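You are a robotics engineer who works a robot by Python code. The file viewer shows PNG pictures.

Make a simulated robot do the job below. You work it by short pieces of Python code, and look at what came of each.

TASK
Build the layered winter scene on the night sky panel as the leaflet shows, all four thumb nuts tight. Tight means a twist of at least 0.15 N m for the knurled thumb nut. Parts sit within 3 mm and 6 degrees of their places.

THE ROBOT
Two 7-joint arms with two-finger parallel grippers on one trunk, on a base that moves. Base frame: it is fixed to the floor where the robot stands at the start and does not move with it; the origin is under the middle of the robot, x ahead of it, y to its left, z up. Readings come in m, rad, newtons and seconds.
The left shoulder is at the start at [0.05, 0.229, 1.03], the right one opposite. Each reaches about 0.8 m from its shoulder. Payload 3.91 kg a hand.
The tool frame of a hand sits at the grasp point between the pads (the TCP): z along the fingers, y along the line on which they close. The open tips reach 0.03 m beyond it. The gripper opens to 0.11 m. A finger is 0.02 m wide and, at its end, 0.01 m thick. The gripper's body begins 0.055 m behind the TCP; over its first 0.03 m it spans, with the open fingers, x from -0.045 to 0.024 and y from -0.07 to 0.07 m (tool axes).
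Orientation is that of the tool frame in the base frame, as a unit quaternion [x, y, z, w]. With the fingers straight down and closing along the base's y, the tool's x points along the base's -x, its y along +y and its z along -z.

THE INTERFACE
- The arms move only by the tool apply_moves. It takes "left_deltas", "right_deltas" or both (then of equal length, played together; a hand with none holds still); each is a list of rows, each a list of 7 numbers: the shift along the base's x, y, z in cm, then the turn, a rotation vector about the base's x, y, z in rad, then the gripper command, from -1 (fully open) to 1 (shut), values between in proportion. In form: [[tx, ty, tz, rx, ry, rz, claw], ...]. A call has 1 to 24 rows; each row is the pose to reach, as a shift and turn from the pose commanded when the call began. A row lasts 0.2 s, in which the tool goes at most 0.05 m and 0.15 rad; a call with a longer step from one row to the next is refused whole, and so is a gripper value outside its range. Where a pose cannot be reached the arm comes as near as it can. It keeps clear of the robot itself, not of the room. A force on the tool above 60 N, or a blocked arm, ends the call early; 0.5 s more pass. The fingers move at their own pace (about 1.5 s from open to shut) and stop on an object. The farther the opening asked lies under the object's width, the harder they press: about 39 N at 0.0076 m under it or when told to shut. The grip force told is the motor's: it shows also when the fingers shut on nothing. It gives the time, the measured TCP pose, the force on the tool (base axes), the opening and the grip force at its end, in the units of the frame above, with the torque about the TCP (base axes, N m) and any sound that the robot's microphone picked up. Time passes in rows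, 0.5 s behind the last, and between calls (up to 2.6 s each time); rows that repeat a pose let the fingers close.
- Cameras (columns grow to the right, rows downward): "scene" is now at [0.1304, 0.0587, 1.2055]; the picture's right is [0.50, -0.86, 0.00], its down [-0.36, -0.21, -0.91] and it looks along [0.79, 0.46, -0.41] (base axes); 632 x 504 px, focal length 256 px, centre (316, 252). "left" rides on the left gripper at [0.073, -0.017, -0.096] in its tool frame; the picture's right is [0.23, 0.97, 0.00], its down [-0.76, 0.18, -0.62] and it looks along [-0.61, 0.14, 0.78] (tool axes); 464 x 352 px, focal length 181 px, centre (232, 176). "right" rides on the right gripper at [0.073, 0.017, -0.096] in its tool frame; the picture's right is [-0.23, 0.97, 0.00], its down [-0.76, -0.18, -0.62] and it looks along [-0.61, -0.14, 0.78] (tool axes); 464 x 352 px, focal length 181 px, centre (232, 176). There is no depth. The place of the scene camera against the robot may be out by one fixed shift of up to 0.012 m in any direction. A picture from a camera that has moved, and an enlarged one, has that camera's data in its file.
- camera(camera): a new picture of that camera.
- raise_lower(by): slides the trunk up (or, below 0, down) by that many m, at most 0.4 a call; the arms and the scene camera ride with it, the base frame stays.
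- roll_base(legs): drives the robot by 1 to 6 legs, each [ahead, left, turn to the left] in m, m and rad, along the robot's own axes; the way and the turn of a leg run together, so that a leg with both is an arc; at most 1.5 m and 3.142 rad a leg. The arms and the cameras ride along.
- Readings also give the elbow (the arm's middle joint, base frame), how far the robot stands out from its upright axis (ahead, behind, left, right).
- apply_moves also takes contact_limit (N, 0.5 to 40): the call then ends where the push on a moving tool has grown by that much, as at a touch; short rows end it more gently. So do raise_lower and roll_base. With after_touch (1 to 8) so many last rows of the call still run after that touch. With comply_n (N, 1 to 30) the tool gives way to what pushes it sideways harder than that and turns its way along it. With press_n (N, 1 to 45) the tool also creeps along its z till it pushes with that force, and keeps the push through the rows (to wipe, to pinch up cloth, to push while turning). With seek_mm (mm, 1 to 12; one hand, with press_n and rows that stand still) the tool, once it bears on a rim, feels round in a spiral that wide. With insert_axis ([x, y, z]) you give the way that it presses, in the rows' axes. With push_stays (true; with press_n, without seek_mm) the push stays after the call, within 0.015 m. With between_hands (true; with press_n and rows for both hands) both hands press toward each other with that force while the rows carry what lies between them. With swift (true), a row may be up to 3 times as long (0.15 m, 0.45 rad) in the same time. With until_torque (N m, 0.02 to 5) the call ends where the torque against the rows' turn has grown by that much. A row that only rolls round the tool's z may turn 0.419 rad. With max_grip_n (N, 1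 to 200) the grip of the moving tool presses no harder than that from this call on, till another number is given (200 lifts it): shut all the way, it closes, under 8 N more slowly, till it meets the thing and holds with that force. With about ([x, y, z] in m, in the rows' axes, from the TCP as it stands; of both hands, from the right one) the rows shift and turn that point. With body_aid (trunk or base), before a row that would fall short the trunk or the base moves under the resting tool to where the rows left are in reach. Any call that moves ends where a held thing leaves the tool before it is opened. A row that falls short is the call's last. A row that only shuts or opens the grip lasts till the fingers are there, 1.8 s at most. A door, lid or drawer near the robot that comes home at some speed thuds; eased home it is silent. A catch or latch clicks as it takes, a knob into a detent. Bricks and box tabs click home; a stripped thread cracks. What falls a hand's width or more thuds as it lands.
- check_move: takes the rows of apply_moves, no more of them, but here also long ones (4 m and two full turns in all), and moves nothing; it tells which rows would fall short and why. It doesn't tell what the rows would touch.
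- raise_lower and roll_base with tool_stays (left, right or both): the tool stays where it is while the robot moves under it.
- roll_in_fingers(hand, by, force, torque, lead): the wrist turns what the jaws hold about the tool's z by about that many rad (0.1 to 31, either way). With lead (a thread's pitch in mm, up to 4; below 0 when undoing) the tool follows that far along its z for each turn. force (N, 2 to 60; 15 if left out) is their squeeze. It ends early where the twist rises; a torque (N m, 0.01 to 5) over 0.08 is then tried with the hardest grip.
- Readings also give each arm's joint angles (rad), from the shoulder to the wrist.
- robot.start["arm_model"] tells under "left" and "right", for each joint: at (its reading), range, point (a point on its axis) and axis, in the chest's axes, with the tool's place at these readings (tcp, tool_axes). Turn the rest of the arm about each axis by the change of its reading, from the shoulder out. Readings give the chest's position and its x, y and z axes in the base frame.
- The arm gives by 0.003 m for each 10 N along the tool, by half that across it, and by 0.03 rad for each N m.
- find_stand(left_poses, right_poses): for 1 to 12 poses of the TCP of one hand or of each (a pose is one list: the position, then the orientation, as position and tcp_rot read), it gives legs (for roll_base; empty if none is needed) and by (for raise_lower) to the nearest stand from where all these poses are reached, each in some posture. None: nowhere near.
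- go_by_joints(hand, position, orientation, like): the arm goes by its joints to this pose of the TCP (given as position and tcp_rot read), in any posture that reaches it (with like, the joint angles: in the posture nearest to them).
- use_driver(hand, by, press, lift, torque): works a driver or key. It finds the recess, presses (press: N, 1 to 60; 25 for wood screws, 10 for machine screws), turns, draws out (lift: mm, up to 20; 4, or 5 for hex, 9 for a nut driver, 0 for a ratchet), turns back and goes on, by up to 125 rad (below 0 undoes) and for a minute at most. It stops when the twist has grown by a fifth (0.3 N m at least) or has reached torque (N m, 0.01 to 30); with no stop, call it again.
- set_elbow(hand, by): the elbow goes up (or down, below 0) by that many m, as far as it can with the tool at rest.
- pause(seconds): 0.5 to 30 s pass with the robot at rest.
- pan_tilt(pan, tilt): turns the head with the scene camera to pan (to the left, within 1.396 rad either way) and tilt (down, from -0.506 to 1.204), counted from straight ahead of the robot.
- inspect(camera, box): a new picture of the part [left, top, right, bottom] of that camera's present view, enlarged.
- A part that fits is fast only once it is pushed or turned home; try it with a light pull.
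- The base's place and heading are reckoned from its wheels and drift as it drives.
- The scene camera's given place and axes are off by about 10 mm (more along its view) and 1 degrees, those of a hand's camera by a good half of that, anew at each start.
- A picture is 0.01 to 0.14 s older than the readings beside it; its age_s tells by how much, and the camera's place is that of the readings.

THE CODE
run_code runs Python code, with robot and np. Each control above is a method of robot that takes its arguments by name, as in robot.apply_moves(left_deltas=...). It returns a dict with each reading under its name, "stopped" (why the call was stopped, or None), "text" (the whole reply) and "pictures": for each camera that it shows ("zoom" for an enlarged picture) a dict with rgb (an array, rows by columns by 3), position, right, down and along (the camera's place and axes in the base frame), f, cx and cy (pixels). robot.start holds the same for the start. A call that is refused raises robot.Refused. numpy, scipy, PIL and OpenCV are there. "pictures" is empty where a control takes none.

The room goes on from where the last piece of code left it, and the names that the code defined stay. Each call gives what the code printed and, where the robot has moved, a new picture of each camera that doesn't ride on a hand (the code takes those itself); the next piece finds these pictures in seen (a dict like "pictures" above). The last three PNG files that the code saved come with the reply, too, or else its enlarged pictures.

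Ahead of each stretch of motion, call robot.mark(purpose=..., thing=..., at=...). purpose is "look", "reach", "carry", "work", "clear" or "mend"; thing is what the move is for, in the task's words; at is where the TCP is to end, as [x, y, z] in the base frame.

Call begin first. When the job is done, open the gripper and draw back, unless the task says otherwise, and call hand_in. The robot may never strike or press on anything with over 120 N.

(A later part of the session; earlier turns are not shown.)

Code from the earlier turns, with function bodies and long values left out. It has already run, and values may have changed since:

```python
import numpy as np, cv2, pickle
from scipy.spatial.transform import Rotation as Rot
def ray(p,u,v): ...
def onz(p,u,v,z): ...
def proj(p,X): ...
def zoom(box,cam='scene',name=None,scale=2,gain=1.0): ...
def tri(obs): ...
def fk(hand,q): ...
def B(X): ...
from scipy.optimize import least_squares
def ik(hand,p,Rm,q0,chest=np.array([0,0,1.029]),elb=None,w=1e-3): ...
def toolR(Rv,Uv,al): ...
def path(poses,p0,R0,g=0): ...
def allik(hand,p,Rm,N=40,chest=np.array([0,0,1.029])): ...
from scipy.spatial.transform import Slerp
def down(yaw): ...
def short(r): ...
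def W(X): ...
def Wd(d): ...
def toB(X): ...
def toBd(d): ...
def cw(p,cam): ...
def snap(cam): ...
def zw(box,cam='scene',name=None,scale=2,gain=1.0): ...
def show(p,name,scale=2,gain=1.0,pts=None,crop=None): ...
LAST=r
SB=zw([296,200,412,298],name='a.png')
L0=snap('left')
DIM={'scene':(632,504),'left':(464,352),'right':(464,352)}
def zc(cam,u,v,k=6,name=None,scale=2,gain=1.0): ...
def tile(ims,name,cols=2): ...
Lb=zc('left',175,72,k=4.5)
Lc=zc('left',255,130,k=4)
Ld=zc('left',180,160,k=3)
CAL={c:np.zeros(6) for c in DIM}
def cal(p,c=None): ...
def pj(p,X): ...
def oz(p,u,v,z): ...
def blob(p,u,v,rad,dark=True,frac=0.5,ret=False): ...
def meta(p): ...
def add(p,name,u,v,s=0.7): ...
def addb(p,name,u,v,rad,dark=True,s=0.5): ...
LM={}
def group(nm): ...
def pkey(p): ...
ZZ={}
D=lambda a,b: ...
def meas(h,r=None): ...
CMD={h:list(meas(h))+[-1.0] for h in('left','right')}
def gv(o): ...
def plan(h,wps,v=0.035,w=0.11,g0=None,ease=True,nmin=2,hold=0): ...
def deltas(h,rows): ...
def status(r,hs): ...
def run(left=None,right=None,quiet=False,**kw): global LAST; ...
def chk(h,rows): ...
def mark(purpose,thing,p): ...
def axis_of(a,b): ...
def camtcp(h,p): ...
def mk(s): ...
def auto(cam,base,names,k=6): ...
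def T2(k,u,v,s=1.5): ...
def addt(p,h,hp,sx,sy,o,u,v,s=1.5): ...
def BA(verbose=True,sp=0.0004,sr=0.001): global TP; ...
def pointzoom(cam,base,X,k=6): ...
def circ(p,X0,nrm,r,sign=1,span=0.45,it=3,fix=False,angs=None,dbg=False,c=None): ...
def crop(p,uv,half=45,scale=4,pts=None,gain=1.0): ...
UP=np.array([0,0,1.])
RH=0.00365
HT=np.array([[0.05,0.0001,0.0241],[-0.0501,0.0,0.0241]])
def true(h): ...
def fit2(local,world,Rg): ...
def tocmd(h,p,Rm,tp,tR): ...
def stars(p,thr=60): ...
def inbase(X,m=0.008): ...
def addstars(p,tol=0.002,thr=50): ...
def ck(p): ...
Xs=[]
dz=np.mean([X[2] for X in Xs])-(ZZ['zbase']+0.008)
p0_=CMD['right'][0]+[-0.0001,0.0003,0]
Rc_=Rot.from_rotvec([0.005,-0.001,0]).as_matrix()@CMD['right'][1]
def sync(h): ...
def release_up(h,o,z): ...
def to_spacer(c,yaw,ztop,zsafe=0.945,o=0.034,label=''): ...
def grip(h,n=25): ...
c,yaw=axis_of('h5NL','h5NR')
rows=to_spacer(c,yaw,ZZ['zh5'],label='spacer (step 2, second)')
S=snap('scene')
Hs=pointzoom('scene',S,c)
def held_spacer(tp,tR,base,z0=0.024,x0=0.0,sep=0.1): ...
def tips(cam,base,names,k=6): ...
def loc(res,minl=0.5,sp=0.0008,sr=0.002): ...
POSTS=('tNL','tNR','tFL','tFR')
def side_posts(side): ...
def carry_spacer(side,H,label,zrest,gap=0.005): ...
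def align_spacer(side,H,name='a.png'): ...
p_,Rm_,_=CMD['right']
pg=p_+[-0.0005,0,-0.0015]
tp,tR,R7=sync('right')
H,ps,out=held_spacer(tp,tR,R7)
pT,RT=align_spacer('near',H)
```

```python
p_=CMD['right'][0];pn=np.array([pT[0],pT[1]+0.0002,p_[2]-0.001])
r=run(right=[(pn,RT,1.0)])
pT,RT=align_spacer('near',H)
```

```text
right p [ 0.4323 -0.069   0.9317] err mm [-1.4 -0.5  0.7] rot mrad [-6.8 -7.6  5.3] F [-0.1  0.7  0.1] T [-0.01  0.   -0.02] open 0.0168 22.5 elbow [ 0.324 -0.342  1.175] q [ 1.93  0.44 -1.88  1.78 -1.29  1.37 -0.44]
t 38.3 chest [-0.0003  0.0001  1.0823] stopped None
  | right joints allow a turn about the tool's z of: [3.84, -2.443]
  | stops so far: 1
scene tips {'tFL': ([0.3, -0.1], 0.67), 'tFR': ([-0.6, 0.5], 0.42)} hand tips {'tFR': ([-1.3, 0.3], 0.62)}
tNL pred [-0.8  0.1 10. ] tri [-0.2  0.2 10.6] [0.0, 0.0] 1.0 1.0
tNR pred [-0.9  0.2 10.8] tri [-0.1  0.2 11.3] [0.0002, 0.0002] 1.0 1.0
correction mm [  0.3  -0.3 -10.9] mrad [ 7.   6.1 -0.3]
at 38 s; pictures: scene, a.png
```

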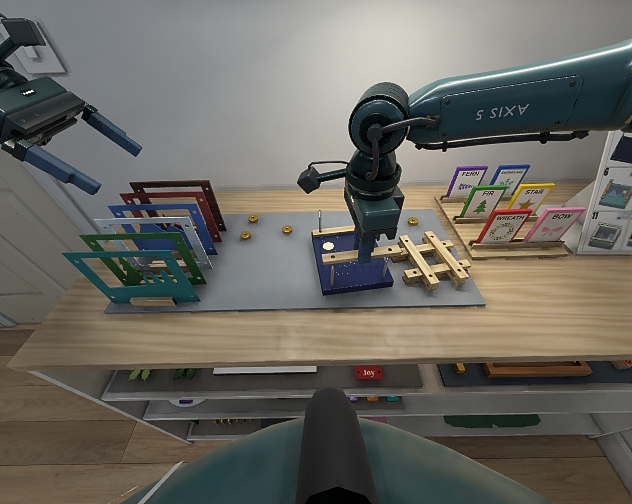

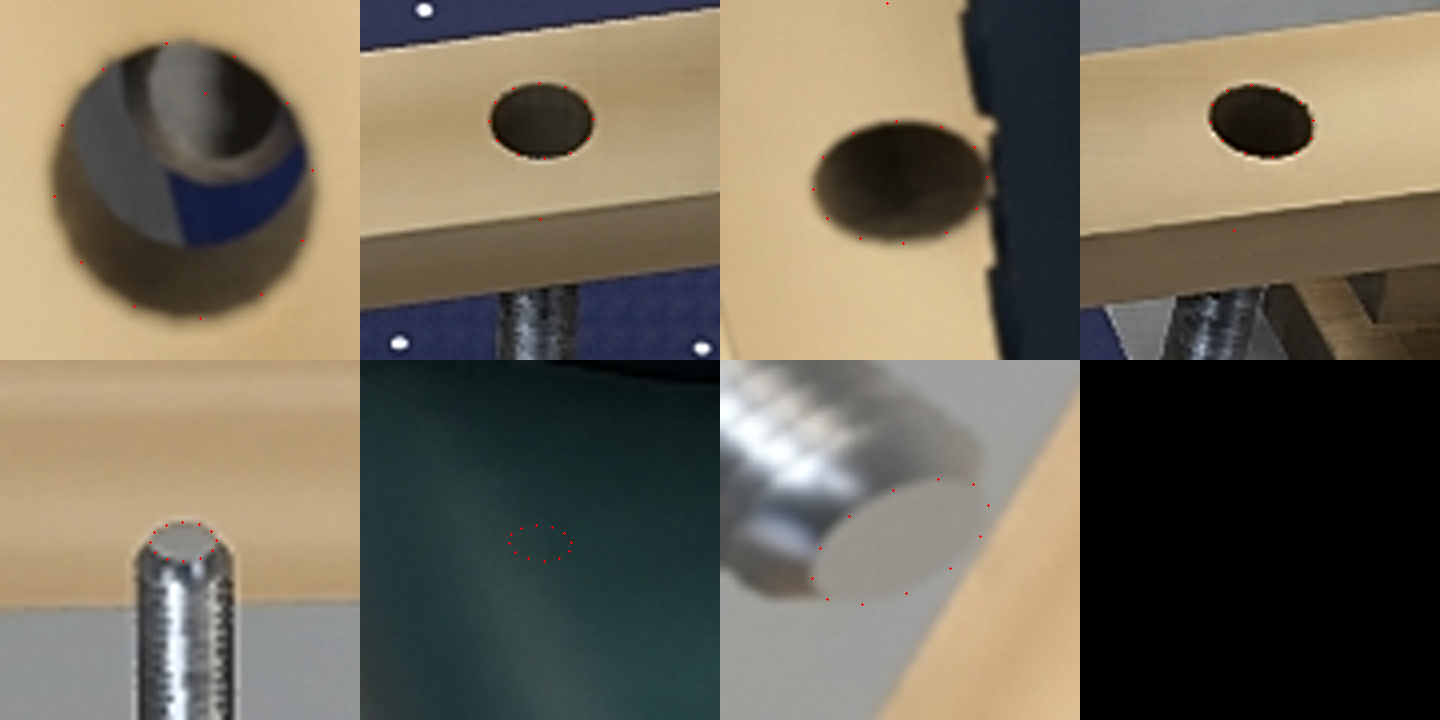

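```python
def lower_spacer(pT,RT,zrest,extra=0.0008):
    p_,R_,_=CMD['right'];Rn=Rot.from_rotvec(Rot.from_matrix(RT@R_.T).as_rotvec()*[0.5,0.5,1]).as_matrix()@R_
    zend=pT[2]-(ZZ['ztip']-(zrest+0.008))-extra
    rows=[(np.array([pT[0],pT[1],p_[2]-0.001]),Rn,1.0)];z=p_[2]-0.001
    for zz in np.linspace(z,zend,int(np.ceil((z-zend)/0.005))+1)[1:]: rows.append((np.array([pT[0],pT[1],zz]),Rn,1.0))
    r=run(right=rows,contact_limit=4);tp,tR,_=sync('right');print('left to go mm',round((tp[2]-zend-extra)*1000,1));return r
def view(name='b.png',X=None,k=5):
    S=snap('scene');X=np.mean([LM[n] for n in POSTS],0)-[0,0,0.035] if X is None else X
    p=pointzoom('scene',S,X,k);show(p,name,2,pts=[pj(p,LM[n]) for n in POSTS]);return p
r=lower_spacer(pT,RT,ZZ['zbase']);view();
```

```text
right p [ 0.4334 -0.0709  0.9283] err mm [0. 0. 0.] rot mrad [0. 0. 0.] F [ 0.2 -0.6  0.1] T [-0.   -0.03  0.01] open 0.0168 22.7 elbow [ 0.322 -0.342  1.173] q [ 1.92  0.44 -1.87  1.78 -1.29  1.37 -0.45]
t 39.5 chest [-0.0001 -0.0001  1.0823] stopped stopped in row 4 (right hand): the force on the tool changed by as much as was asked; the commanded pose now lies on the row's line, as far along as the tool got
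  | right joints allow a turn about the tool's z of: [3.84, -2.443]
  | stops so far: 1
  | stopped in row 4 (right hand): the force on the tool changed by as much as was asked; the commanded pose now lies on the row's line, as far along as the tool got
left to go mm 68.4
at 40 s; pictures: scene, b.png
```

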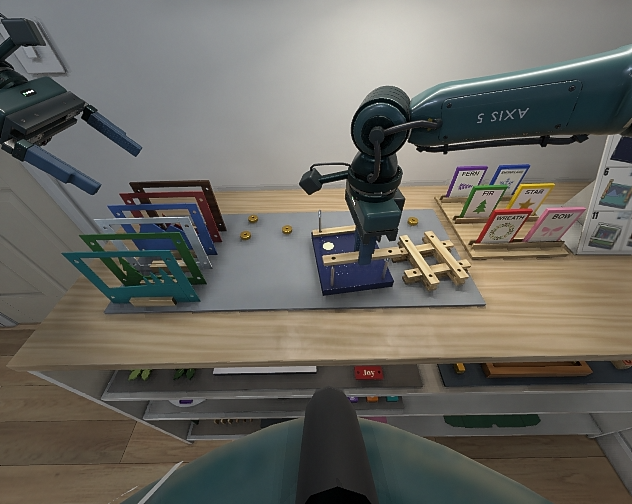

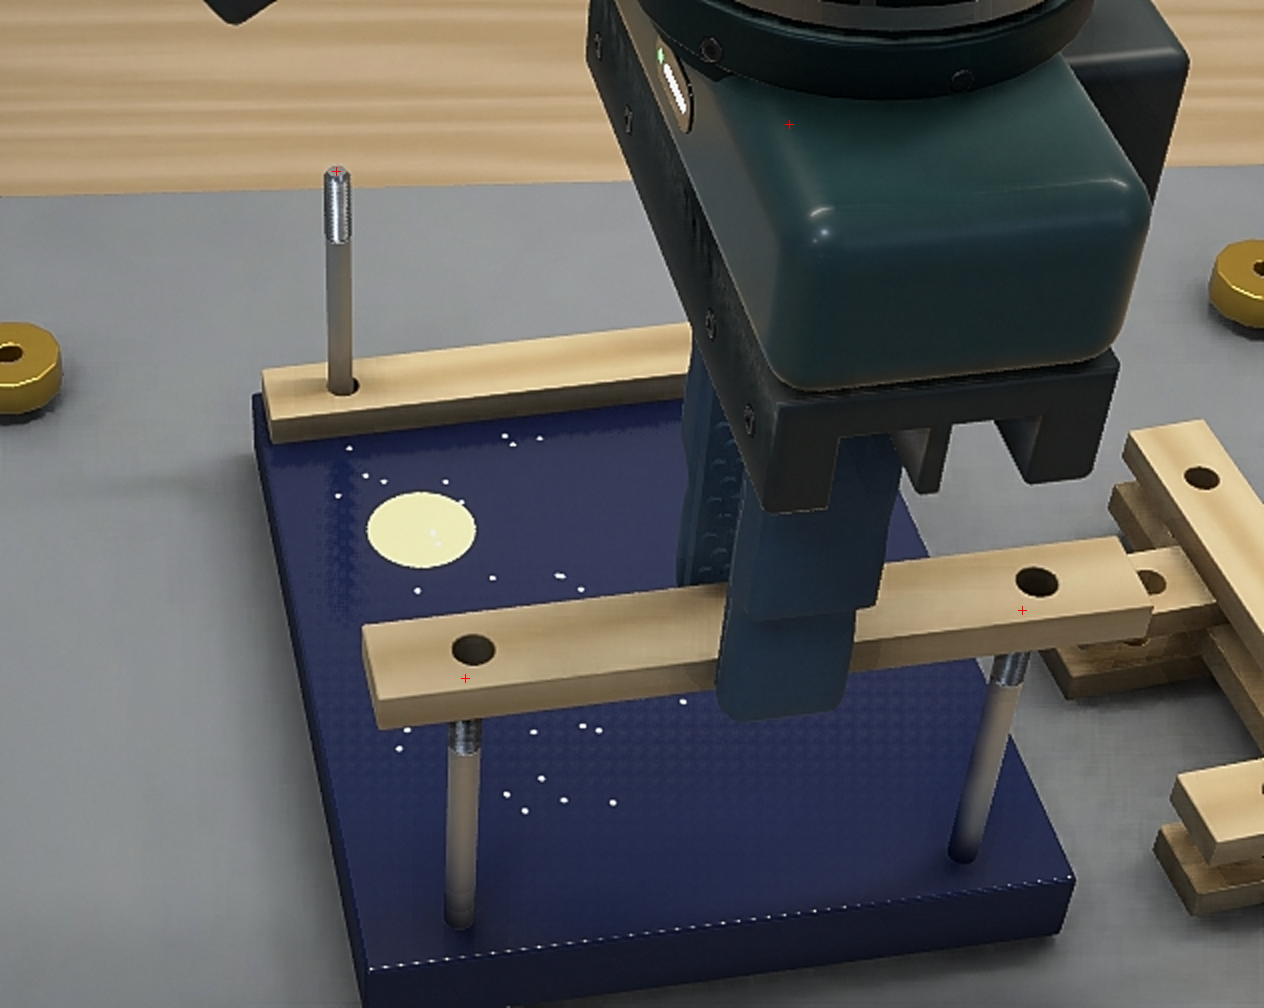

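```python
pT,RT=align_spacer('near',H)
print(CMD['right'][0])
```

```text
scene tips {'tFL': ([0.1, -0.1], 0.57), 'tFR': ([-0.2, -0.8], 0.5)} hand tips {'tFR': ([0.2, -0.7], 0.78)}
tNL pred [-0.4 -1.4  7.7] tri [-0.3 -1.1  7.3] [0.0001, 0.0001] 1.0 1.0
tNR pred [-0.5 -1.3  7.5] tri [-0.3 -1.1  7.2] [0.0002, 0.0002] 0.99 1.0
correction mm [ 0.2  1.2 -7.3] mrad [-1.7 -2.9 -0. ]
[ 0.4341 -0.0699  0.9284]
at 40 s; pictures: a.png
```

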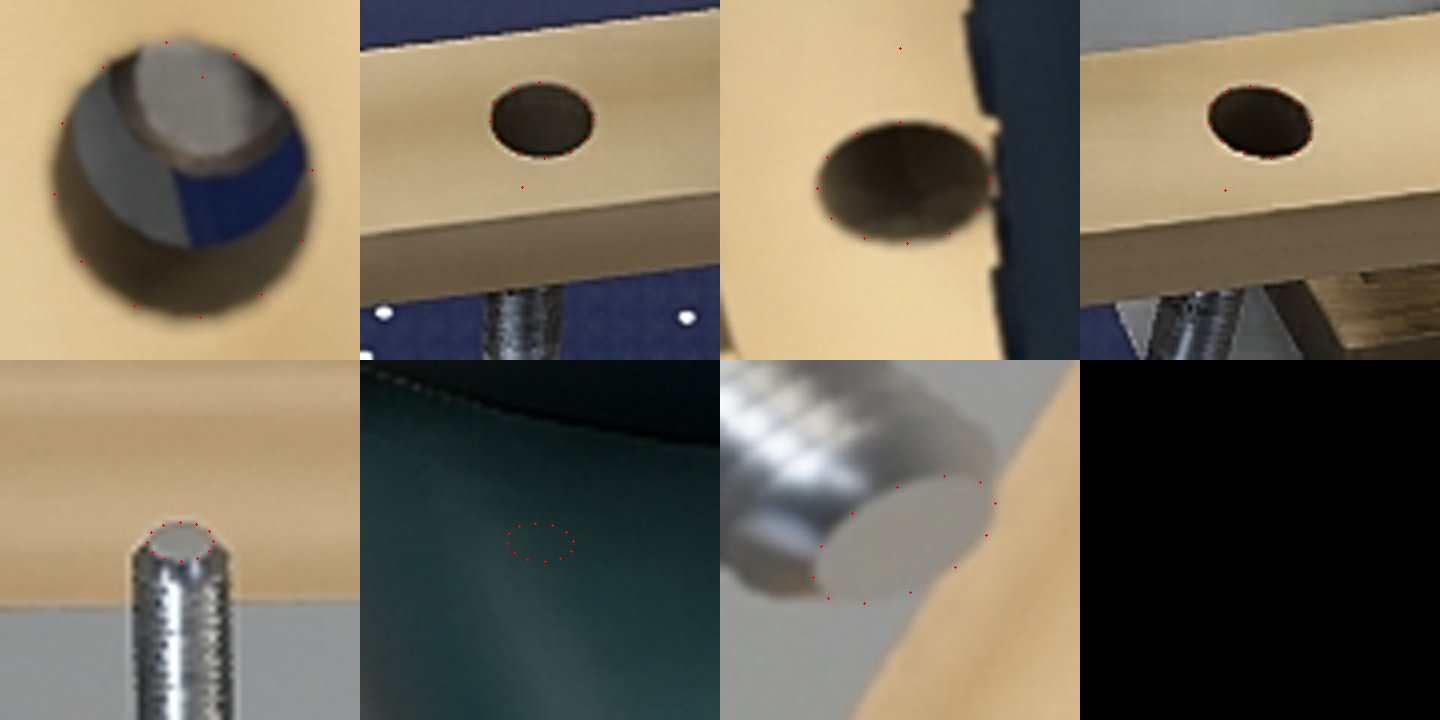

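```python
def lower_spacer(pT,RT,zrest,extra=0.0005,lim=8,first=0.0005):
    p_,R_,_=CMD['right'];Rn=Rot.from_rotvec(Rot.from_matrix(RT@R_.T).as_rotvec()*[0,0,1]).as_matrix()@R_
    zend=pT[2]-(ZZ['ztip']-(zrest+0.008))-extra;z=p_[2]-first
    rows=[(np.array([pT[0],pT[1],z]),Rn,1.0)]
    for zz in np.linspace(z,zend,int(np.ceil((z-zend)/0.005))+1)[1:]: rows.append((np.array([pT[0],pT[1],zz]),Rn,1.0))
    r=run(right=rows,contact_limit=lim);tp,tR,_=sync('right');print('left to go mm',round((tp[2]-zend-extra)*1000,1),'xy drift',((tp-pT)*1000).round(1)[:2]);return r
r=lower_spacer(pT,RT,ZZ['zbase'],first=0.0);view();
```

```text
right p [ 0.4334 -0.0694  0.8608] err mm [-0.9 -0.7  0.4] rot mrad [-0.1 -1.7  2.6] F [ 3.2 -0.4  1.6] T [ 0.   -0.07  0.  ] open 0.0168 22.9 elbow [ 0.332 -0.338  1.139] q [ 1.8   0.43 -1.94  1.78 -1.42  1.26 -0.41]
t 43.0 chest [-0.0001  0.      1.0823] stopped None
  | right joints allow a turn about the tool's z of: [3.491, -2.443]
  | stops so far: 1
left to go mm 0.9 xy drift [-0.2 -0.1]
at 43 s; pictures: scene, b.png
```

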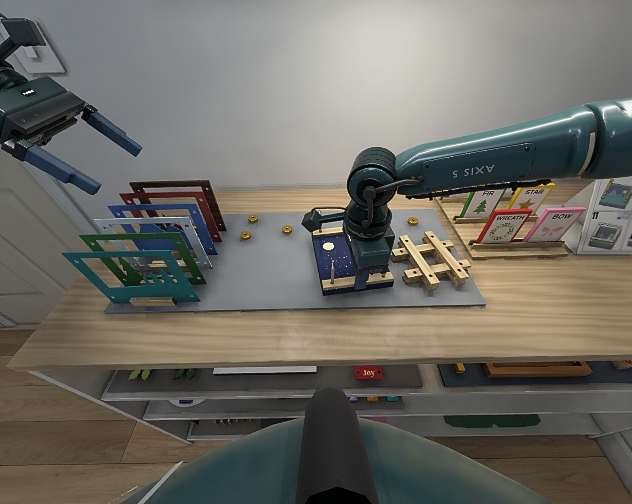

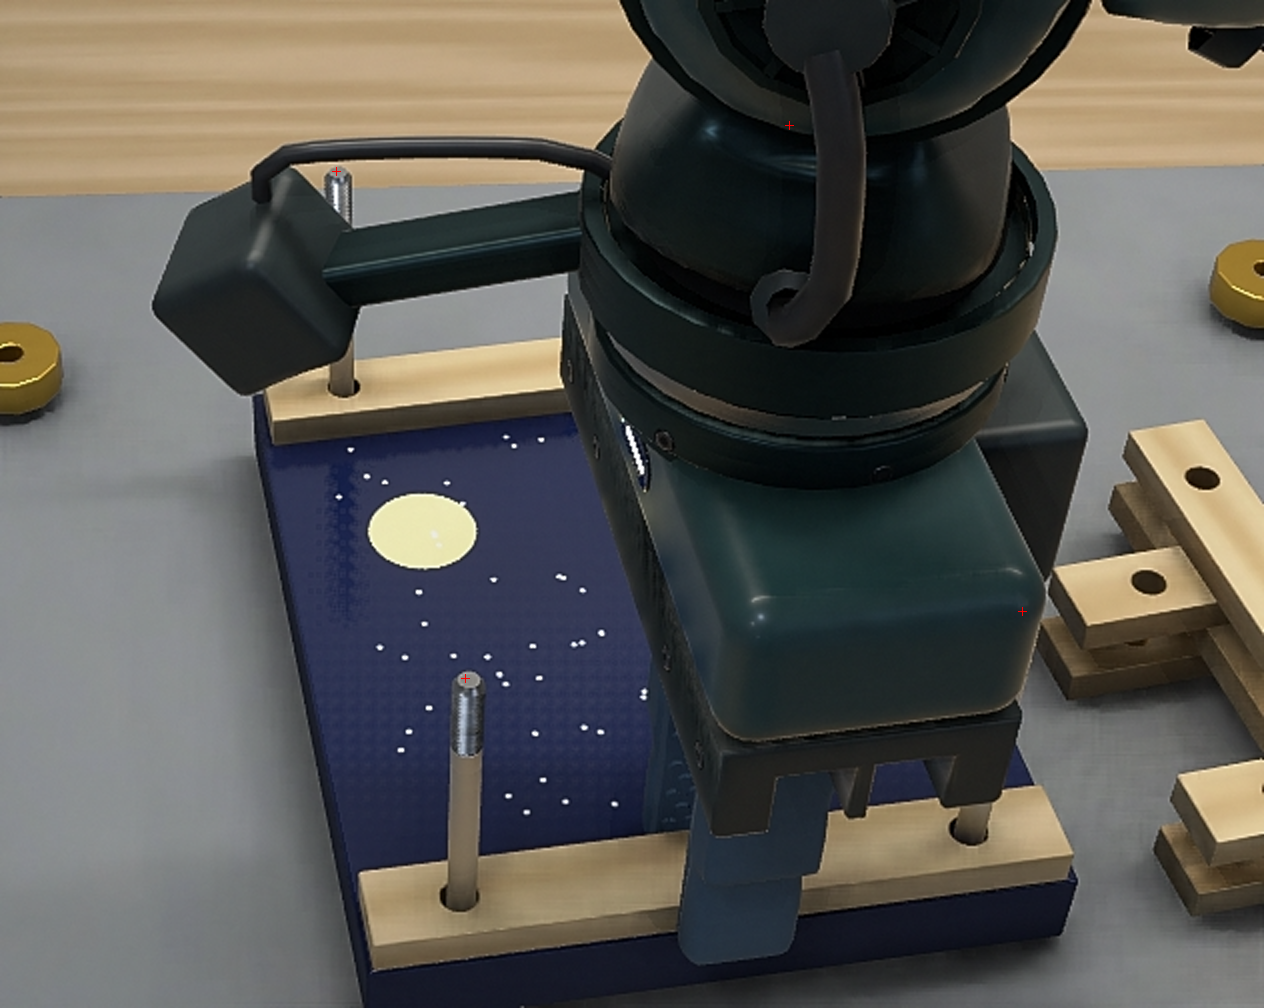

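```python
def park_right(c,yaw,z=0.96,o=0.034,label=''):
    p,Rm,g=CMD['right'];up=np.array([p[0],p[1],max(p[2]+0.02,0.937)]);pe=np.array([c[0],c[1],z]);d=pe-up;d[2]=0;d/=np.linalg.norm(d)
    mark('clear',label,pe)
    return [(p,Rm,gv(0.03))]*2+plan('right',[(up,Rm,gv(0.03)),(up+d*0.015+[0,0,0.014],Rm,gv(o)),(pe,down(yaw),gv(o))],v=0.035)
c,yaw=axis_of('h4RF','h4RN');print(c,np.degrees(yaw))
c4,yaw4=axis_of('h4LF','h4LN');print(c4,np.degrees(yaw4))
rows=park_right(c4,yaw4,label='spacer (step 2, second)');print(len(rows),chk('right',rows))
r=run(right=rows);sync('right')
S=snap('scene')
print({n:LM[n] for n in LM if n[0] in 'pq'})
SR2=pointzoom('scene',S,[0.535,0.32,0.89],4.5);show(SR2,'a.png',2,1.3)
SK=zc('scene',500,215,4,name='b.png')
```

```text
[ 0.4974 -0.2545  0.8403] 11.679252946185176
[ 0.4853 -0.1957  0.8403] 11.706845168970744
21 every row is in reach
right p [ 0.4866 -0.1966  0.9587] err mm [ 1.3 -0.9 -1.3] rot mrad [ 0.6  6.  -2.6] F [-0.4 -0.2 -0.7] T [ 0.02 -0.01  0.01] open 0.0342 0.0 elbow [ 0.281 -0.411  1.185] q [ 2.05  0.68 -2.03  1.66 -1.21  1.42  0.66]
t 47.9 chest [0.0024 0.0004 1.0813] stopped None
  | right joints allow a turn about the tool's z of: [2.443, -3.665]
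  | stops so far: 1
{'pblue': array([0.5356, 0.2369, 0.9483]), 'pgreen': array([0.4516, 0.2366, 0.9483]), 'pred': array([0.5775, 0.237 , 0.9483]), 'pteal': array([0.4098, 0.2365, 0.9483]), 'pwhite': array([0.4936, 0.2368, 0.9483]), 'qblue': array([0.5342, 0.4058, 0.9483]), 'qred': array([0.5758, 0.4059, 0.9483]), 'qwhite': array([0.4925, 0.4061, 0.9483])}
at 48 s; pictures: scene, a.png, b.png
```

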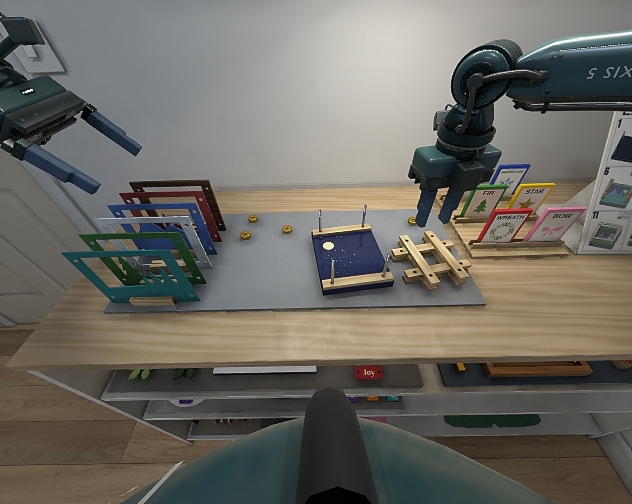

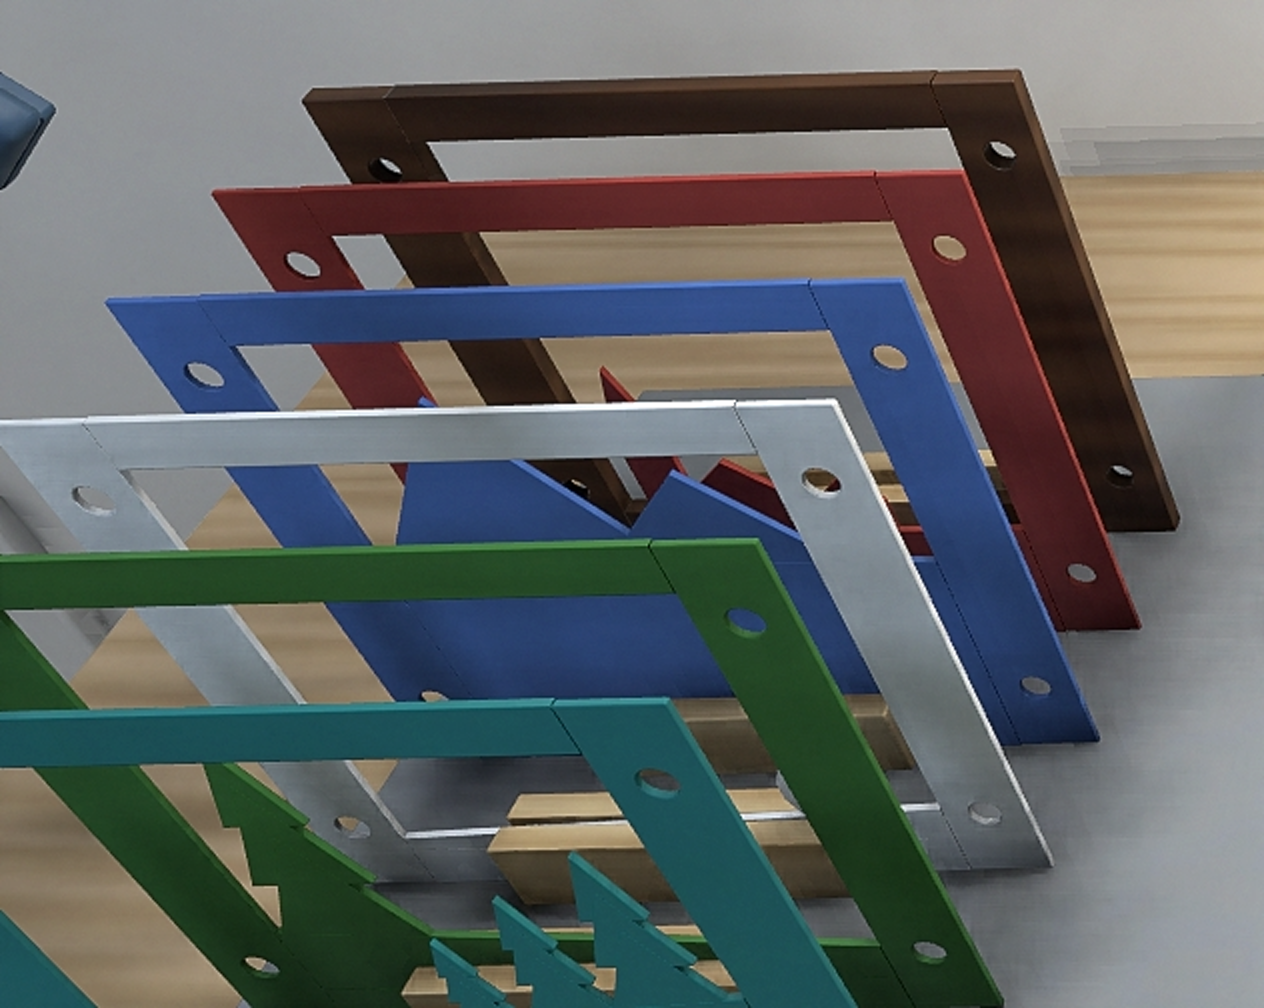

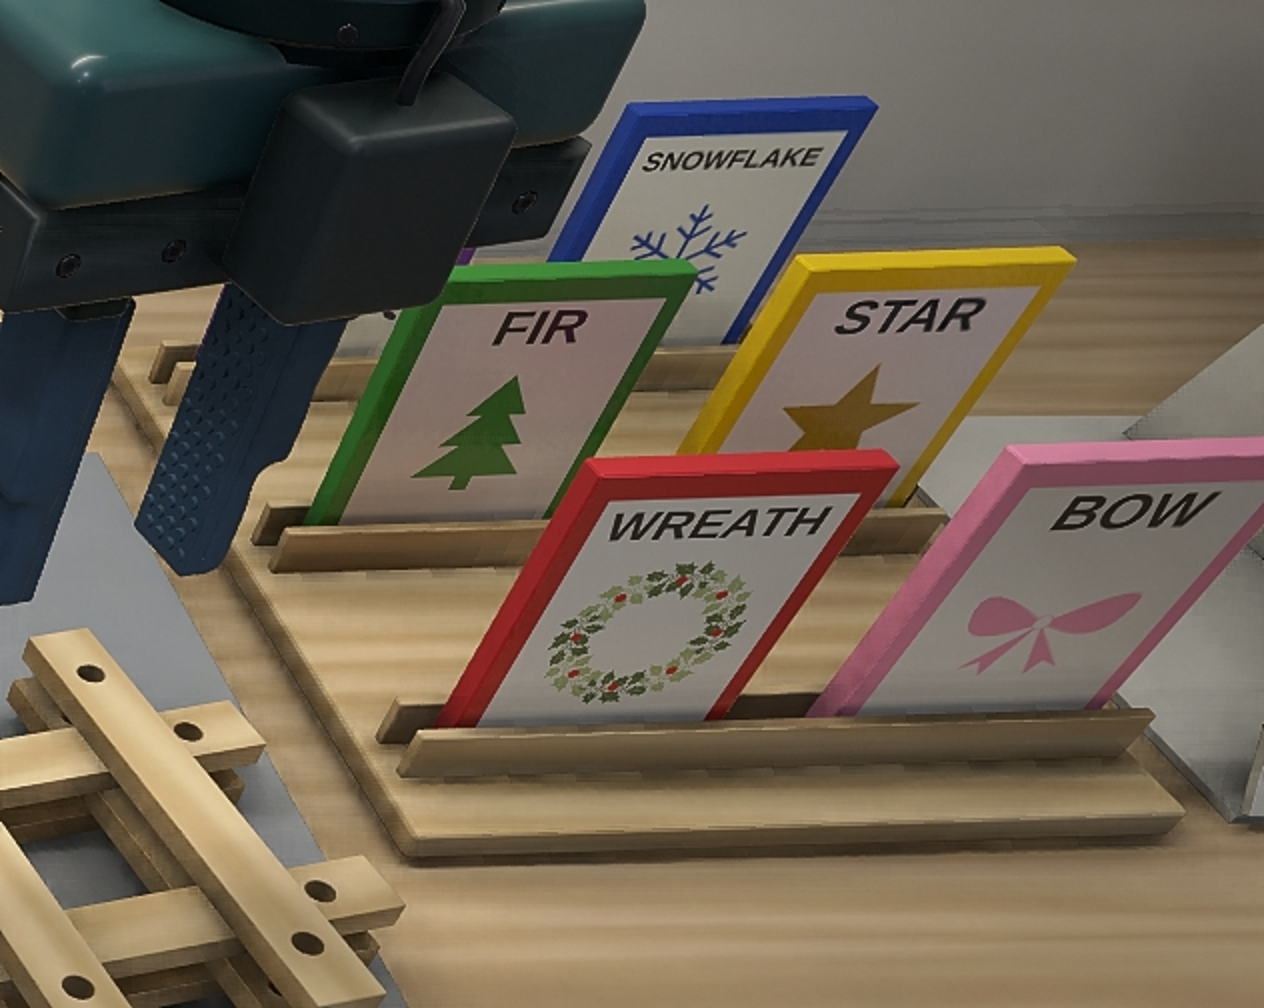

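```python
def onplane(p,u,v,X0,n):
    o,d=ray(cal(p),u,v);return o+d*((np.asarray(X0)-o)@n)/(d@n)
Nr=np.array([-1,-0.0085,0]);Nr/=np.linalg.norm(Nr);Xb=np.array([0.5343,0.237,0.948])
ims=[];hs=[]
for u,v in [(204,375),(889,357),(1036,686)]:
    X0=onplane(SR2,u/2,v/2,Xb,Nr);p=pointzoom('scene',S,X0);a=circ(p,X0,Nr,0.0042,sign=0,span=0.3);print(a['X'],a['r'],a['inl']);hs.append(a['X']);ims.append(crop(p,a['uv'],30,6,a['ring'],1.5))
print(np.linalg.norm(hs[0]-hs[1]),np.linalg.norm(hs[1]-hs[2]))
for nm,u,v in [('TL',106,302),('TR',903,283),('TRb',906,278),('BR',1097,741),('winTL',233,347),('winTR',829,331),('slotTL',505,822),('slotTR',888,708)]: print(nm,onplane(SR2,u/2,v/2,Xb,Nr))
print('thick',np.linalg.norm(oz(Lc,55/1.5,(622-528)/1.5,0.9483)-oz(Lc,65/1.5,(623-528)/1.5,0.9483)),'brown',np.linalg.norm(oz(Lb,(783-696)/1.5,353/1.5,0.9483)-oz(Lb,(815-696)/1.5,360/1.5,0.9483)),oz(Lb,(815-696)/1.5,360/1.5,0.9483))
b=oz(SK,440/2,728/2,0.825);print('wreath foot',b,'top',onplane(SK,587/2,459/2,b,np.array([1.,0,0])))
b=oz(SK,305/2,524/2,0.825);print('fir foot',b,'top',onplane(SK,420/2,268/2,b,np.array([1.,0,0])))
print('mat by plinth corner',onplane(SB,311/2,979/2,LM['cNL'],np.array([1.,0,0])))
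PT=pointzoom('left',snap('left'),[0.535,0.25,0.9483]);ims.append(crop(PT,pj(PT,[0.5355,0.24,0.9483]),30,6,pj(PT,[[0.5343,0.24,0.9483],[0.5373,0.24,0.9483]])))
tile(ims,'a.png',4)
```

```text
[0.533  0.3957 0.929 ] 0.003685217036280735 0.7638888888888888
[0.5342 0.2459 0.9292] 0.0032315584326179743 0.8055555555555556
[0.5342 0.2459 0.8293] 0.003190636658944435 0.7083333333333334
0.1498088419911119 0.09989893992050704
TL [0.5329 0.4052 0.9488]
TR [0.5343 0.2363 0.948 ]
TRb [0.5343 0.2352 0.9493]
BR [0.5343 0.2368 0.8093]
winTL [0.533  0.3852 0.9365]
winTR [0.5341 0.2565 0.9364]
slotTL [0.5329 0.3998 0.7849]
slotTR [0.5339 0.2851 0.8229]
thick 0.0021244959738624908 brown 0.005538117522539426 [0.6168 0.2373 0.9483]
wreath foot [ 0.5381 -0.3422  0.825 ] top [ 0.5381 -0.3401  0.9156]
fir foot [ 0.6297 -0.3413  0.825 ] top [ 0.6297 -0.34    0.9138]
mat by plinth corner [ 0.4159 -0.0005  0.8104]
at 48 s; pictures: a.png
```

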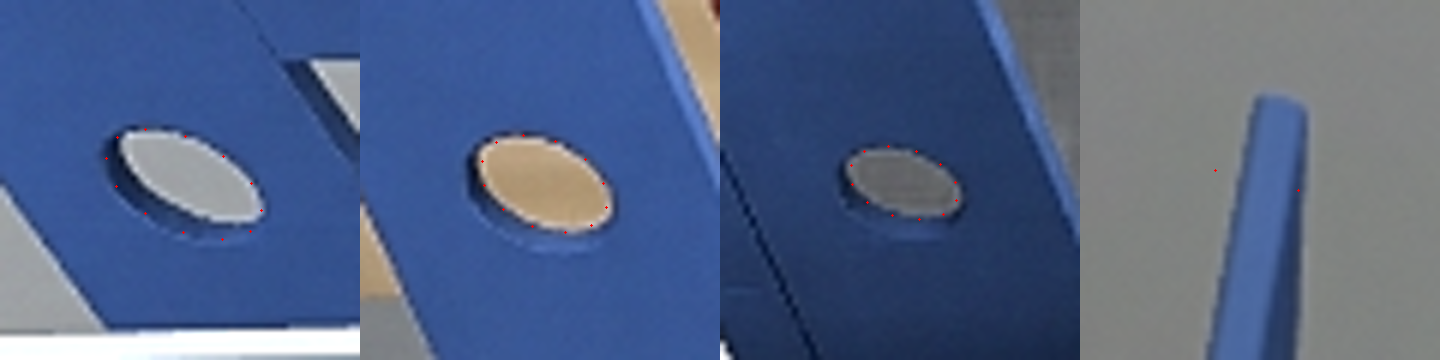

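```python
ZMAT=0.8097
RACK={'teal':0.4089,'green':0.4507,'white':0.4927,'blue':0.5346,'red':0.5764,'brown':0.6190}
INRACK=set(RACK)
def boxd(P,lo,hi): return np.linalg.norm(np.maximum(np.maximum(np.array(lo)-P,P-np.array(hi)),0),axis=-1)
def grid(lo,hi,s=0.012): return np.stack(np.meshgrid(*[np.linspace(a,b,max(2,int(np.ceil((b-a)/s))+1)) for a,b in zip(lo,hi)]),-1).reshape(-1,3)
BODY=np.vstack([grid([-0.025,-0.07,-0.115],[0.024,0.07,-0.055]),grid([-0.058,-0.025,-0.115],[-0.025,0.025,-0.058])])
def baseframe():
    c=np.mean([LM[n] for n in POSTS],0);Rv=(LM['tFL']+LM['tFR']-LM['tNL']-LM['tNR']);Uv=(LM['tFL']+LM['tNL']-LM['tFR']-LM['tNR'])
    a=np.arctan2(Rv[1]*0.15-Uv[0]*0.1,Rv[0]*0.15+Uv[1]*0.1);return c,np.array([np.cos(a),np.sin(a),0]),np.array([-np.sin(a),np.cos(a),0])
def clear(P,skip=()):
    d={}
    for k in INRACK:
        if k not in skip: d[k]=boxd(P,[RACK[k]-0.003,0.236,0.81],[RACK[k]+0.003,0.406,0.949])
    d['table']=boxd(P,[0.296,-1,0.7],[0.9,0.52,0.803]);d['mat']=boxd(P,[0.39,-0.3,0.7],[0.69,0.42,ZMAT])
    d['slots']=boxd(P,[0.395,0.284,0.8],[0.635,0.358,0.824])
    for n in POSTS: d[n]=boxd(P,LM[n]-[.003,.003,.07],LM[n]+[.003,.003,0])
    for n in ('n1','n2','n3'):
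        if n in LM: d[n]=boxd(P,LM[n]-[.012,.012,.012],LM[n]+[.012,.012,0])
    return d
def audit(rows,al,panel=None,q0=None,skip=(),chest=np.array([0,0,1.081]),off=(-0.012,0.008)):
    q=np.array(LAST['left_joint angles']) if q0 is None else q0;res={}
    Rp=toolR([1,0,0],[0,1,0],al)
    PAN=(grid([-0.0845,-0.139,0],[0.0845,0,0],0.01)-[off[0],off[1],0])@Rp
    for i,(p,Rm,g) in enumerate(rows):
        q,e,el=ik('left',p,Rm,q,chest=chest);w=p-0.19*Rm[:,2]
        parts={'body':(p+BODY@Rm.T,0),'wrist':(np.array([p-t*Rm[:,2] for t in(0.13,0.16,0.19)]),0.048),'cam':((p+Rm@[0.08,-0.017,-0.108])[None],0.028),'forearm':(np.linspace(w,el,10),0.05)}
        if panel: parts['panel']=(p+PAN@Rm.T,0)
        for nm,(P,rad) in parts.items():
            for k,dd in clear(P,skip).items():
                m=dd.min()-rad
                if m<0.02 and (m<res.get((nm,k),(1,))[0]): res[(nm,k)]=(round(float(m),4),i)
        if e>1e-3: res[('ik',i)]=(e,i)
    print('close:',res,'q',q.round(2),'elbow',el.round(3));return q
AL=np.radians(40);OFF=(-0.012,0.008)
Rr=np.array([0.0085,-1,0]);Rr/=np.linalg.norm(Rr)
def rack_pose(k,al=AL,off=OFF): return np.array([RACK[k],0.321,0.9485])+off[0]*Rr+[0,0,off[1]],toolR(Rr,UP,al)
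def place_pose(z,al=AL,off=OFF):
    c,Rv,Uv=baseframe();p=c+off[0]*Rv+(0.0695+off[1])*Uv;p[2]=z;return p,toolR(Rv,Uv,al)
def carry_path(k,al=AL,zh=0.905,off=OFF):
    pg,Rg=rack_pose(k,al,off);pp,Rp=place_pose(zh,al,off);sl=Slerp([0,1],Rot.from_matrix([Rg,Rp]));S_=lambda s:sl(s).as_matrix()
    return [(pg+[0,0,0.03],Rg,1),(pg+[0,-0.03,0.055],Rg,1),(np.array([pg[0],0.155,1.035]),Rg,1),(np.array([0.6*pg[0]+0.4*pp[0],0.095,1.04]),S_(0.35),1),(np.array([0.15*pg[0]+0.85*pp[0],0.05,0.99]),S_(0.8),1),(pp+[0,0.002,0.025],Rp,1),(pp,Rp,1)]
sync('left');pg,Rg=rack_pose('blue')
save=[x.copy() if hasattr(x,'copy') else x for x in CMD['left']];CMD['left']=[pg,Rg,1.0]
rows=plan('left',carry_path('blue'),v=0.035,w=0.12);print(len(rows));q=audit(rows,AL,True,skip=('blue',))
pp,Rp=place_pose(0.884);audit([(pp,Rp,1)],AL,False,q,skip=('blue',))
CMD['left']=save
rows0=plan('left',[(pg+[0,0.012,0.05],Rg,gv(0.022))],v=0.02)
print(chk('left',rows0+[(pg,Rg,1)]+rows+[(pp,Rp,1)]))
```

```text
28
close: {('panel', 'table'): (0.0177, 0), ('panel', 'mat'): (0.011, 0), ('panel', 'slots'): (0.0, 0), ('panel', 'tNL'): (0.0084, 27), ('forearm', 'teal'): (0.0081, 22), ('wrist', 'teal'): (0.0101, 22), ('panel', 'tNR'): (0.0084, 27), ('panel', 'tFL'): (0.0084, 27), ('panel', 'tFR'): (0.0084, 27)} q [ 1.14  0.75 -1.69  2.04 -0.77 -0.65  0.36] elbow [0.267 0.426 0.978]
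close: {('body', 'table'): (0.011, 0), ('body', 'mat'): (0.0043, 0)} q [ 1.09  0.74 -1.69  1.99 -0.86 -0.65  0.41] elbow [0.264 0.423 0.966]
every row is in reach
at 48 s; pictures: scene
```

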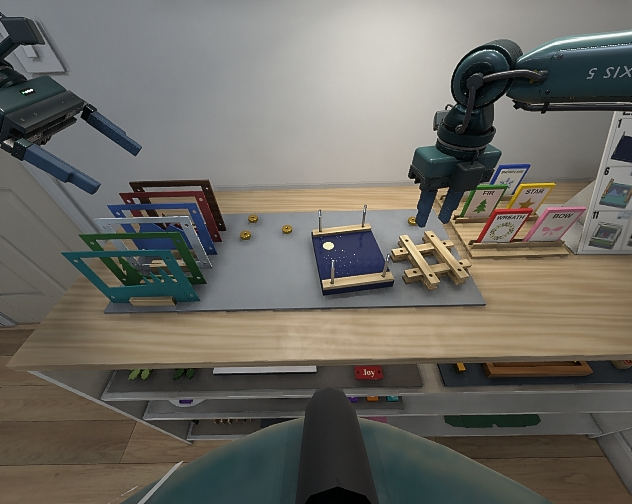

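```python
def carry_path(k,al=AL,zh=0.905,off=OFF):
    pg,Rg=rack_pose(k,al,off);pp,Rp=place_pose(zh,al,off);sl=Slerp([0,1],Rot.from_matrix([Rg,Rp]));S_=lambda s:sl(s).as_matrix()
    return [(pg+[0,0,0.03],Rg,1),(pg+[0,-0.03,0.055],Rg,1),(np.array([pg[0],0.155,1.04]),Rg,1),(np.array([0.6*pg[0]+0.4*pp[0],0.085,1.055]),S_(0.35),1),(np.array([0.1*pg[0]+0.9*pp[0],0.025,1.015]),S_(0.8),1),(pp+[0,0.0,0.045],Rp,1),(pp,Rp,1)]
save=[x.copy() if hasattr(x,'copy') else x for x in CMD['left']];CMD['left']=[pg,Rg,1.0]
rows=plan('left',carry_path('blue'),v=0.04,w=0.13);print(len(rows));q=audit(rows,AL,True,skip=('blue',))
CMD['left']=save
mark('reach','blue mountain panel',pg)
r=run(left=plan('left',[(pg+[0,0.012,0.04],Rg,gv(0.022))],v=0.02))
tp,tR,L1=sync('left');print(tp-pg)
Lf=zc('left',232,140,4);Lg=pointzoom('left',L1,LM['pblue'],4)
tile([show(Lf,None,1.5,pts=[pj(Lf,tp+tR@[0.0098,s*(0.011+0.0009),0.03]) for s in(1,-1)]+[pj(Lf,[RACK['blue'],0.321,0.9485])]),show(Lg,None,1.5,pts=[pj(Lg,LM[n]) for n in('pblue','pwhite','pred','n2','n1')]),show(L1,None,1.5)],'a.png')
S=snap('scene');Ls=pointzoom('scene',S,tp+tR@[0,0,0.02]);show(Ls,'b.png',2,1.5,pts=[pj(Ls,tp+tR@[a*0.0098,s*(0.011+0.0009),0.03]) for s in(1,-1) for a in(1,-1)])
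```

```text
26
close: {('panel', 'table'): (0.0194, 0), ('panel', 'mat'): (0.0127, 0), ('panel', 'slots'): (0.0, 0), ('panel', 'tNL'): (0.0084, 25), ('panel', 'tNR'): (0.0084, 25), ('panel', 'tFL'): (0.0084, 25), ('panel', 'tFR'): (0.0084, 25)} q [ 0.26  0.41 -0.63  2.04 -2.78  0.4   1.73] elbow [0.141 0.342 0.806]
left p [0.5343 0.3431 0.9949] err mm [-0.2 -1.9 -1.6] rot mrad [-1.8  0.9 -0.9] F [ 0.1 -0.9 -0.8] T [-0.01 -0.03  0.01] open 0.0216 0.1 elbow [0.241 0.47  1.068] q [ 1.47  0.97 -1.18  1.1  -1.07  1.7  -1.33]
t 49.5 chest [0.0024 0.0003 1.0814] stopped None
  | left joints allow a turn about the tool's z of: [1.745, -4.363]
  | stops so far: 1
[0.0013 0.0113 0.0375]
at 49 s; pictures: scene, a.png, b.png
```

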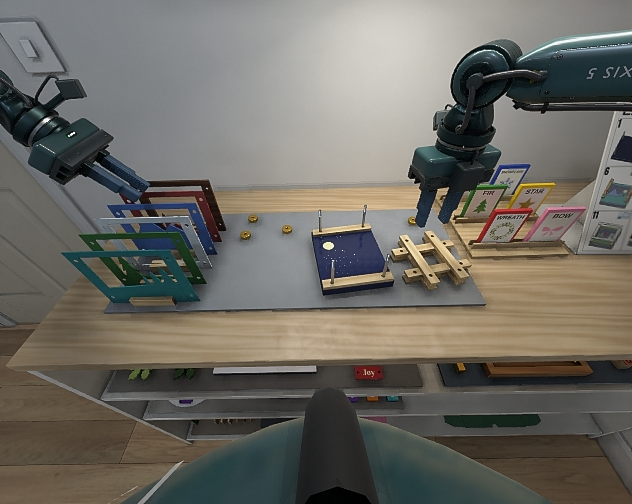

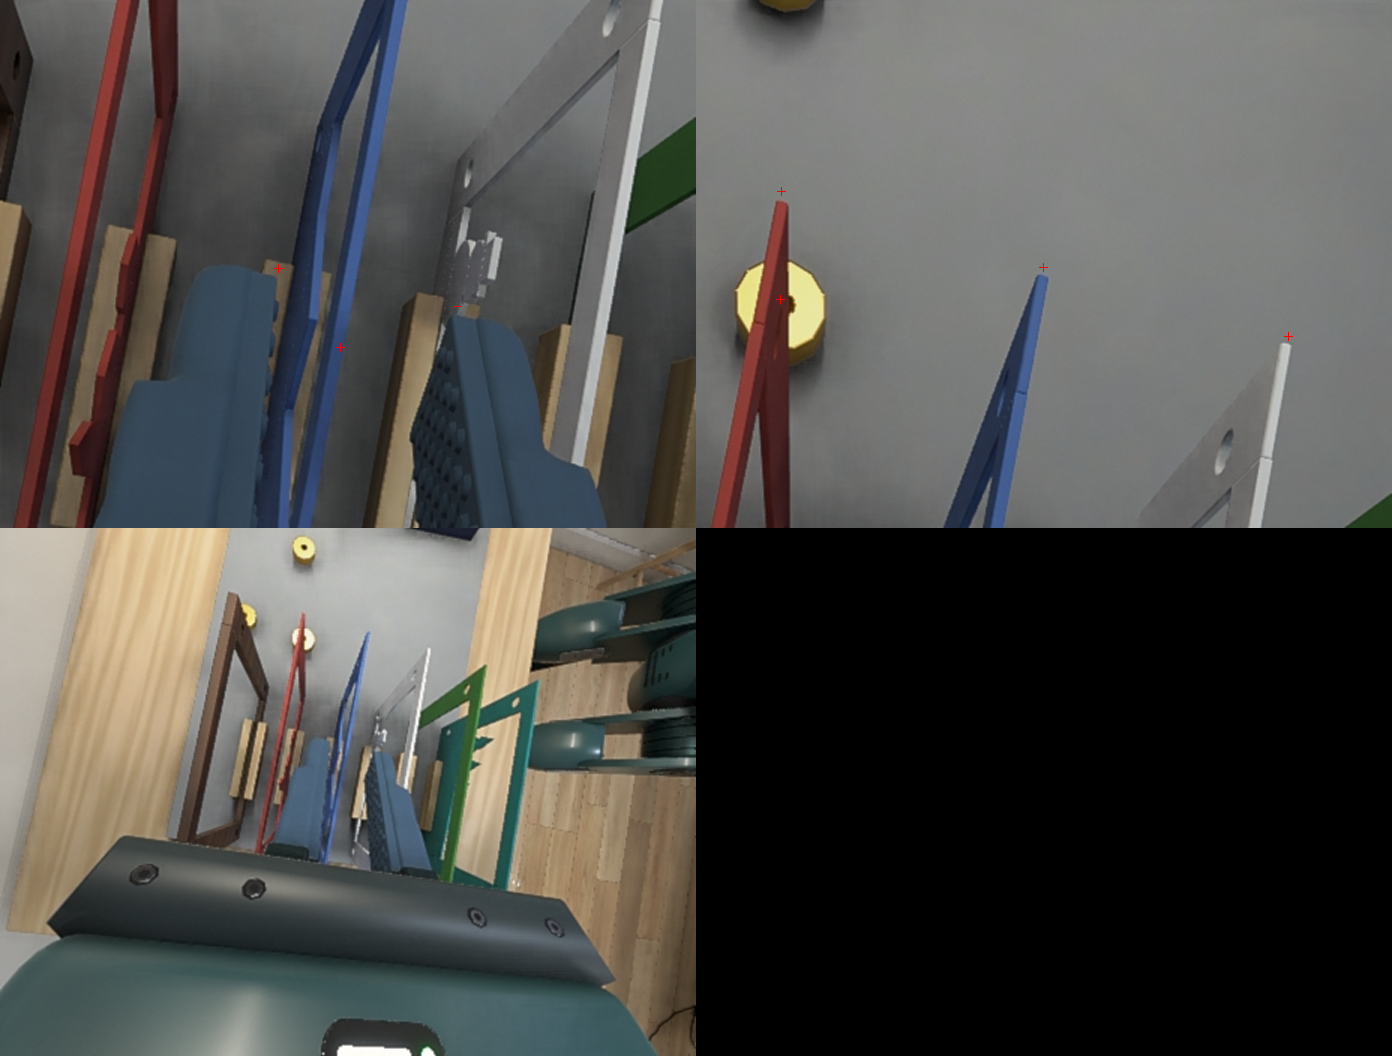

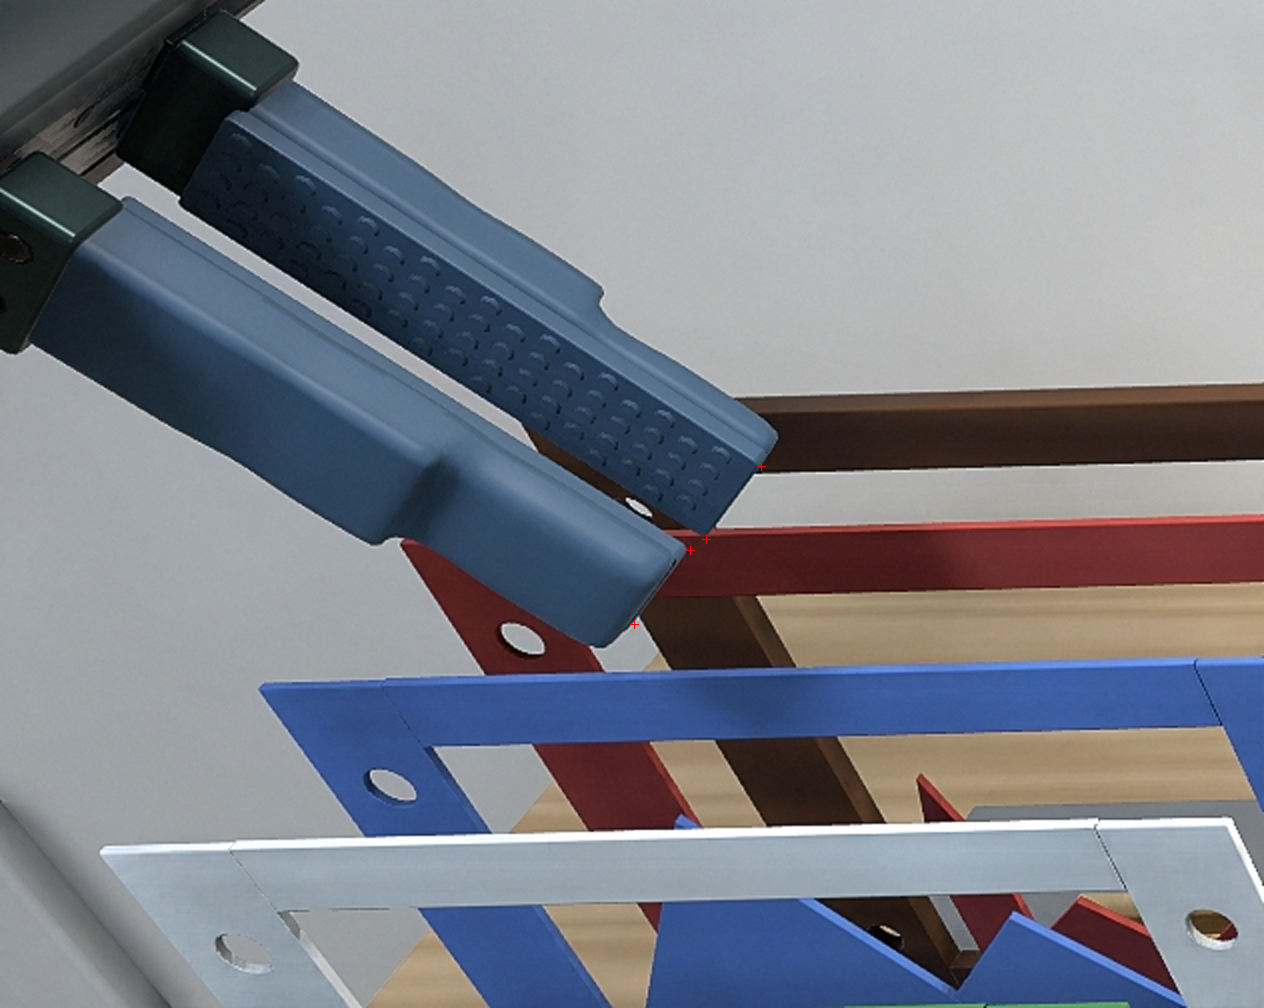

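```python
addt(Lf,'left',L1,1,-1,0.0216,276/1.5,275/1.5);addt(Lf,'left',L1,1,1,0.0216,453/1.5,315/1.5);addt(Lf,'left',L1,-1,1,0.0216,410/1.5,436/1.5,2.5)
addt(Ls,'left',L1,1,-1,0.0216,759/2,463/2,1.5);addt(Ls,'left',L1,-1,-1,0.0216,704/2,535/2,1.5);addt(Ls,'left',L1,1,1,0.0216,686/2,547/2,1.5)
addt(Ld,'left',L0,1,-1,0.11,(963-696)/1.5,(656-528)/1.5,1.5);addt(Lc,'left',L0,1,1,0.11,621/1.5,(970-528)/1.5,1.5)
for n,u,v in [('pred',782,202),('pblue',1043,275),('pwhite',1286,343)]: add(Lg,n,(u-696)/1.5,v/1.5,1.2)
p=pointzoom('left',L1,LM['n1']);a=circ(p,LM['n1'],UP,0.0028,span=0.6);print(a['X']-LM['n1'],a['r'],a['inl']);add(p,'n1',*a['uv'],1.0)
old={n:LM[n].copy() for n in POSTS}
BA(sp=0.0006,sr=0.002)
print({n:LM[n] for n in LM if n[0] in 'pq'})
```

```text
[-0.0007  0.0016  0.    ] 0.0037252299994939867 0.6527777777777778
scene [ -3.4  -2.6  -5.7   7.3 -14.1  20.1] sd [1.  0.8 0.9 1.7 1.7 1.7]
left [-0.3 -4.  -2.   0.3  3.3 -6.3] sd [0.4 0.4 0.8 2.2 2.4 1.9]
right [ -3.3  -0.4 -10.5   4.8  -0.5  -2.2] sd [0.3 0.4 0.6 1.7 1.7 1.5]
{'zbase': 0.8286, 'zh4': 0.8406, 'zh5': 0.8486, 'znut': 0.8215, 'zpan': 0.9487, 'ztip': 0.8968} rms 0.41 n 156 TP [0.0098 0.0009 0.03  ] K rms [0.25 0.14 0.14 0.68 0.36 0.27]
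bad [('right', 'tFR', [-0.6, 2.2])] tool [[-1.1, 0.3], [0.6, -0.7], [-0.1, 0.9], [0.4, -0.7], [0.4, -0.4], [-0.4, 0.5], [0.1, -0.6], [0.5, 1.6], [-0.9, -0.2], [1.2, -3.0], [-0.4, 0.1], [-0.3, 0.7], [0.8, -0.5], [-0.7, 0.1], [0.4, -1.0]]
tFL [0.576  0.0017 0.8968] [0.5 0.3 0.6]
tFR [ 0.5895 -0.0972  0.8968] [0.5 0.3 0.6]
tNL [ 0.4277 -0.0185  0.8968] [0.4 0.4 0.6]
tNR [ 0.4412 -0.1177  0.8968] [0.4 0.4 0.6]
{'pblue': array([0.5353, 0.2366, 0.9487]), 'pgreen': array([0.4513, 0.2362, 0.9487]), 'pred': array([0.5773, 0.2368, 0.9487]), 'pteal': array([0.4095, 0.2361, 0.9487]), 'pwhite': array([0.4934, 0.2363, 0.9487]), 'qblue': array([0.5339, 0.4054, 0.9487]), 'qred': array([0.5754, 0.4055, 0.9487]), 'qwhite': array([0.4922, 0.4056, 0.9487])}
at 49 s; pictures: 164_zoom.png
```

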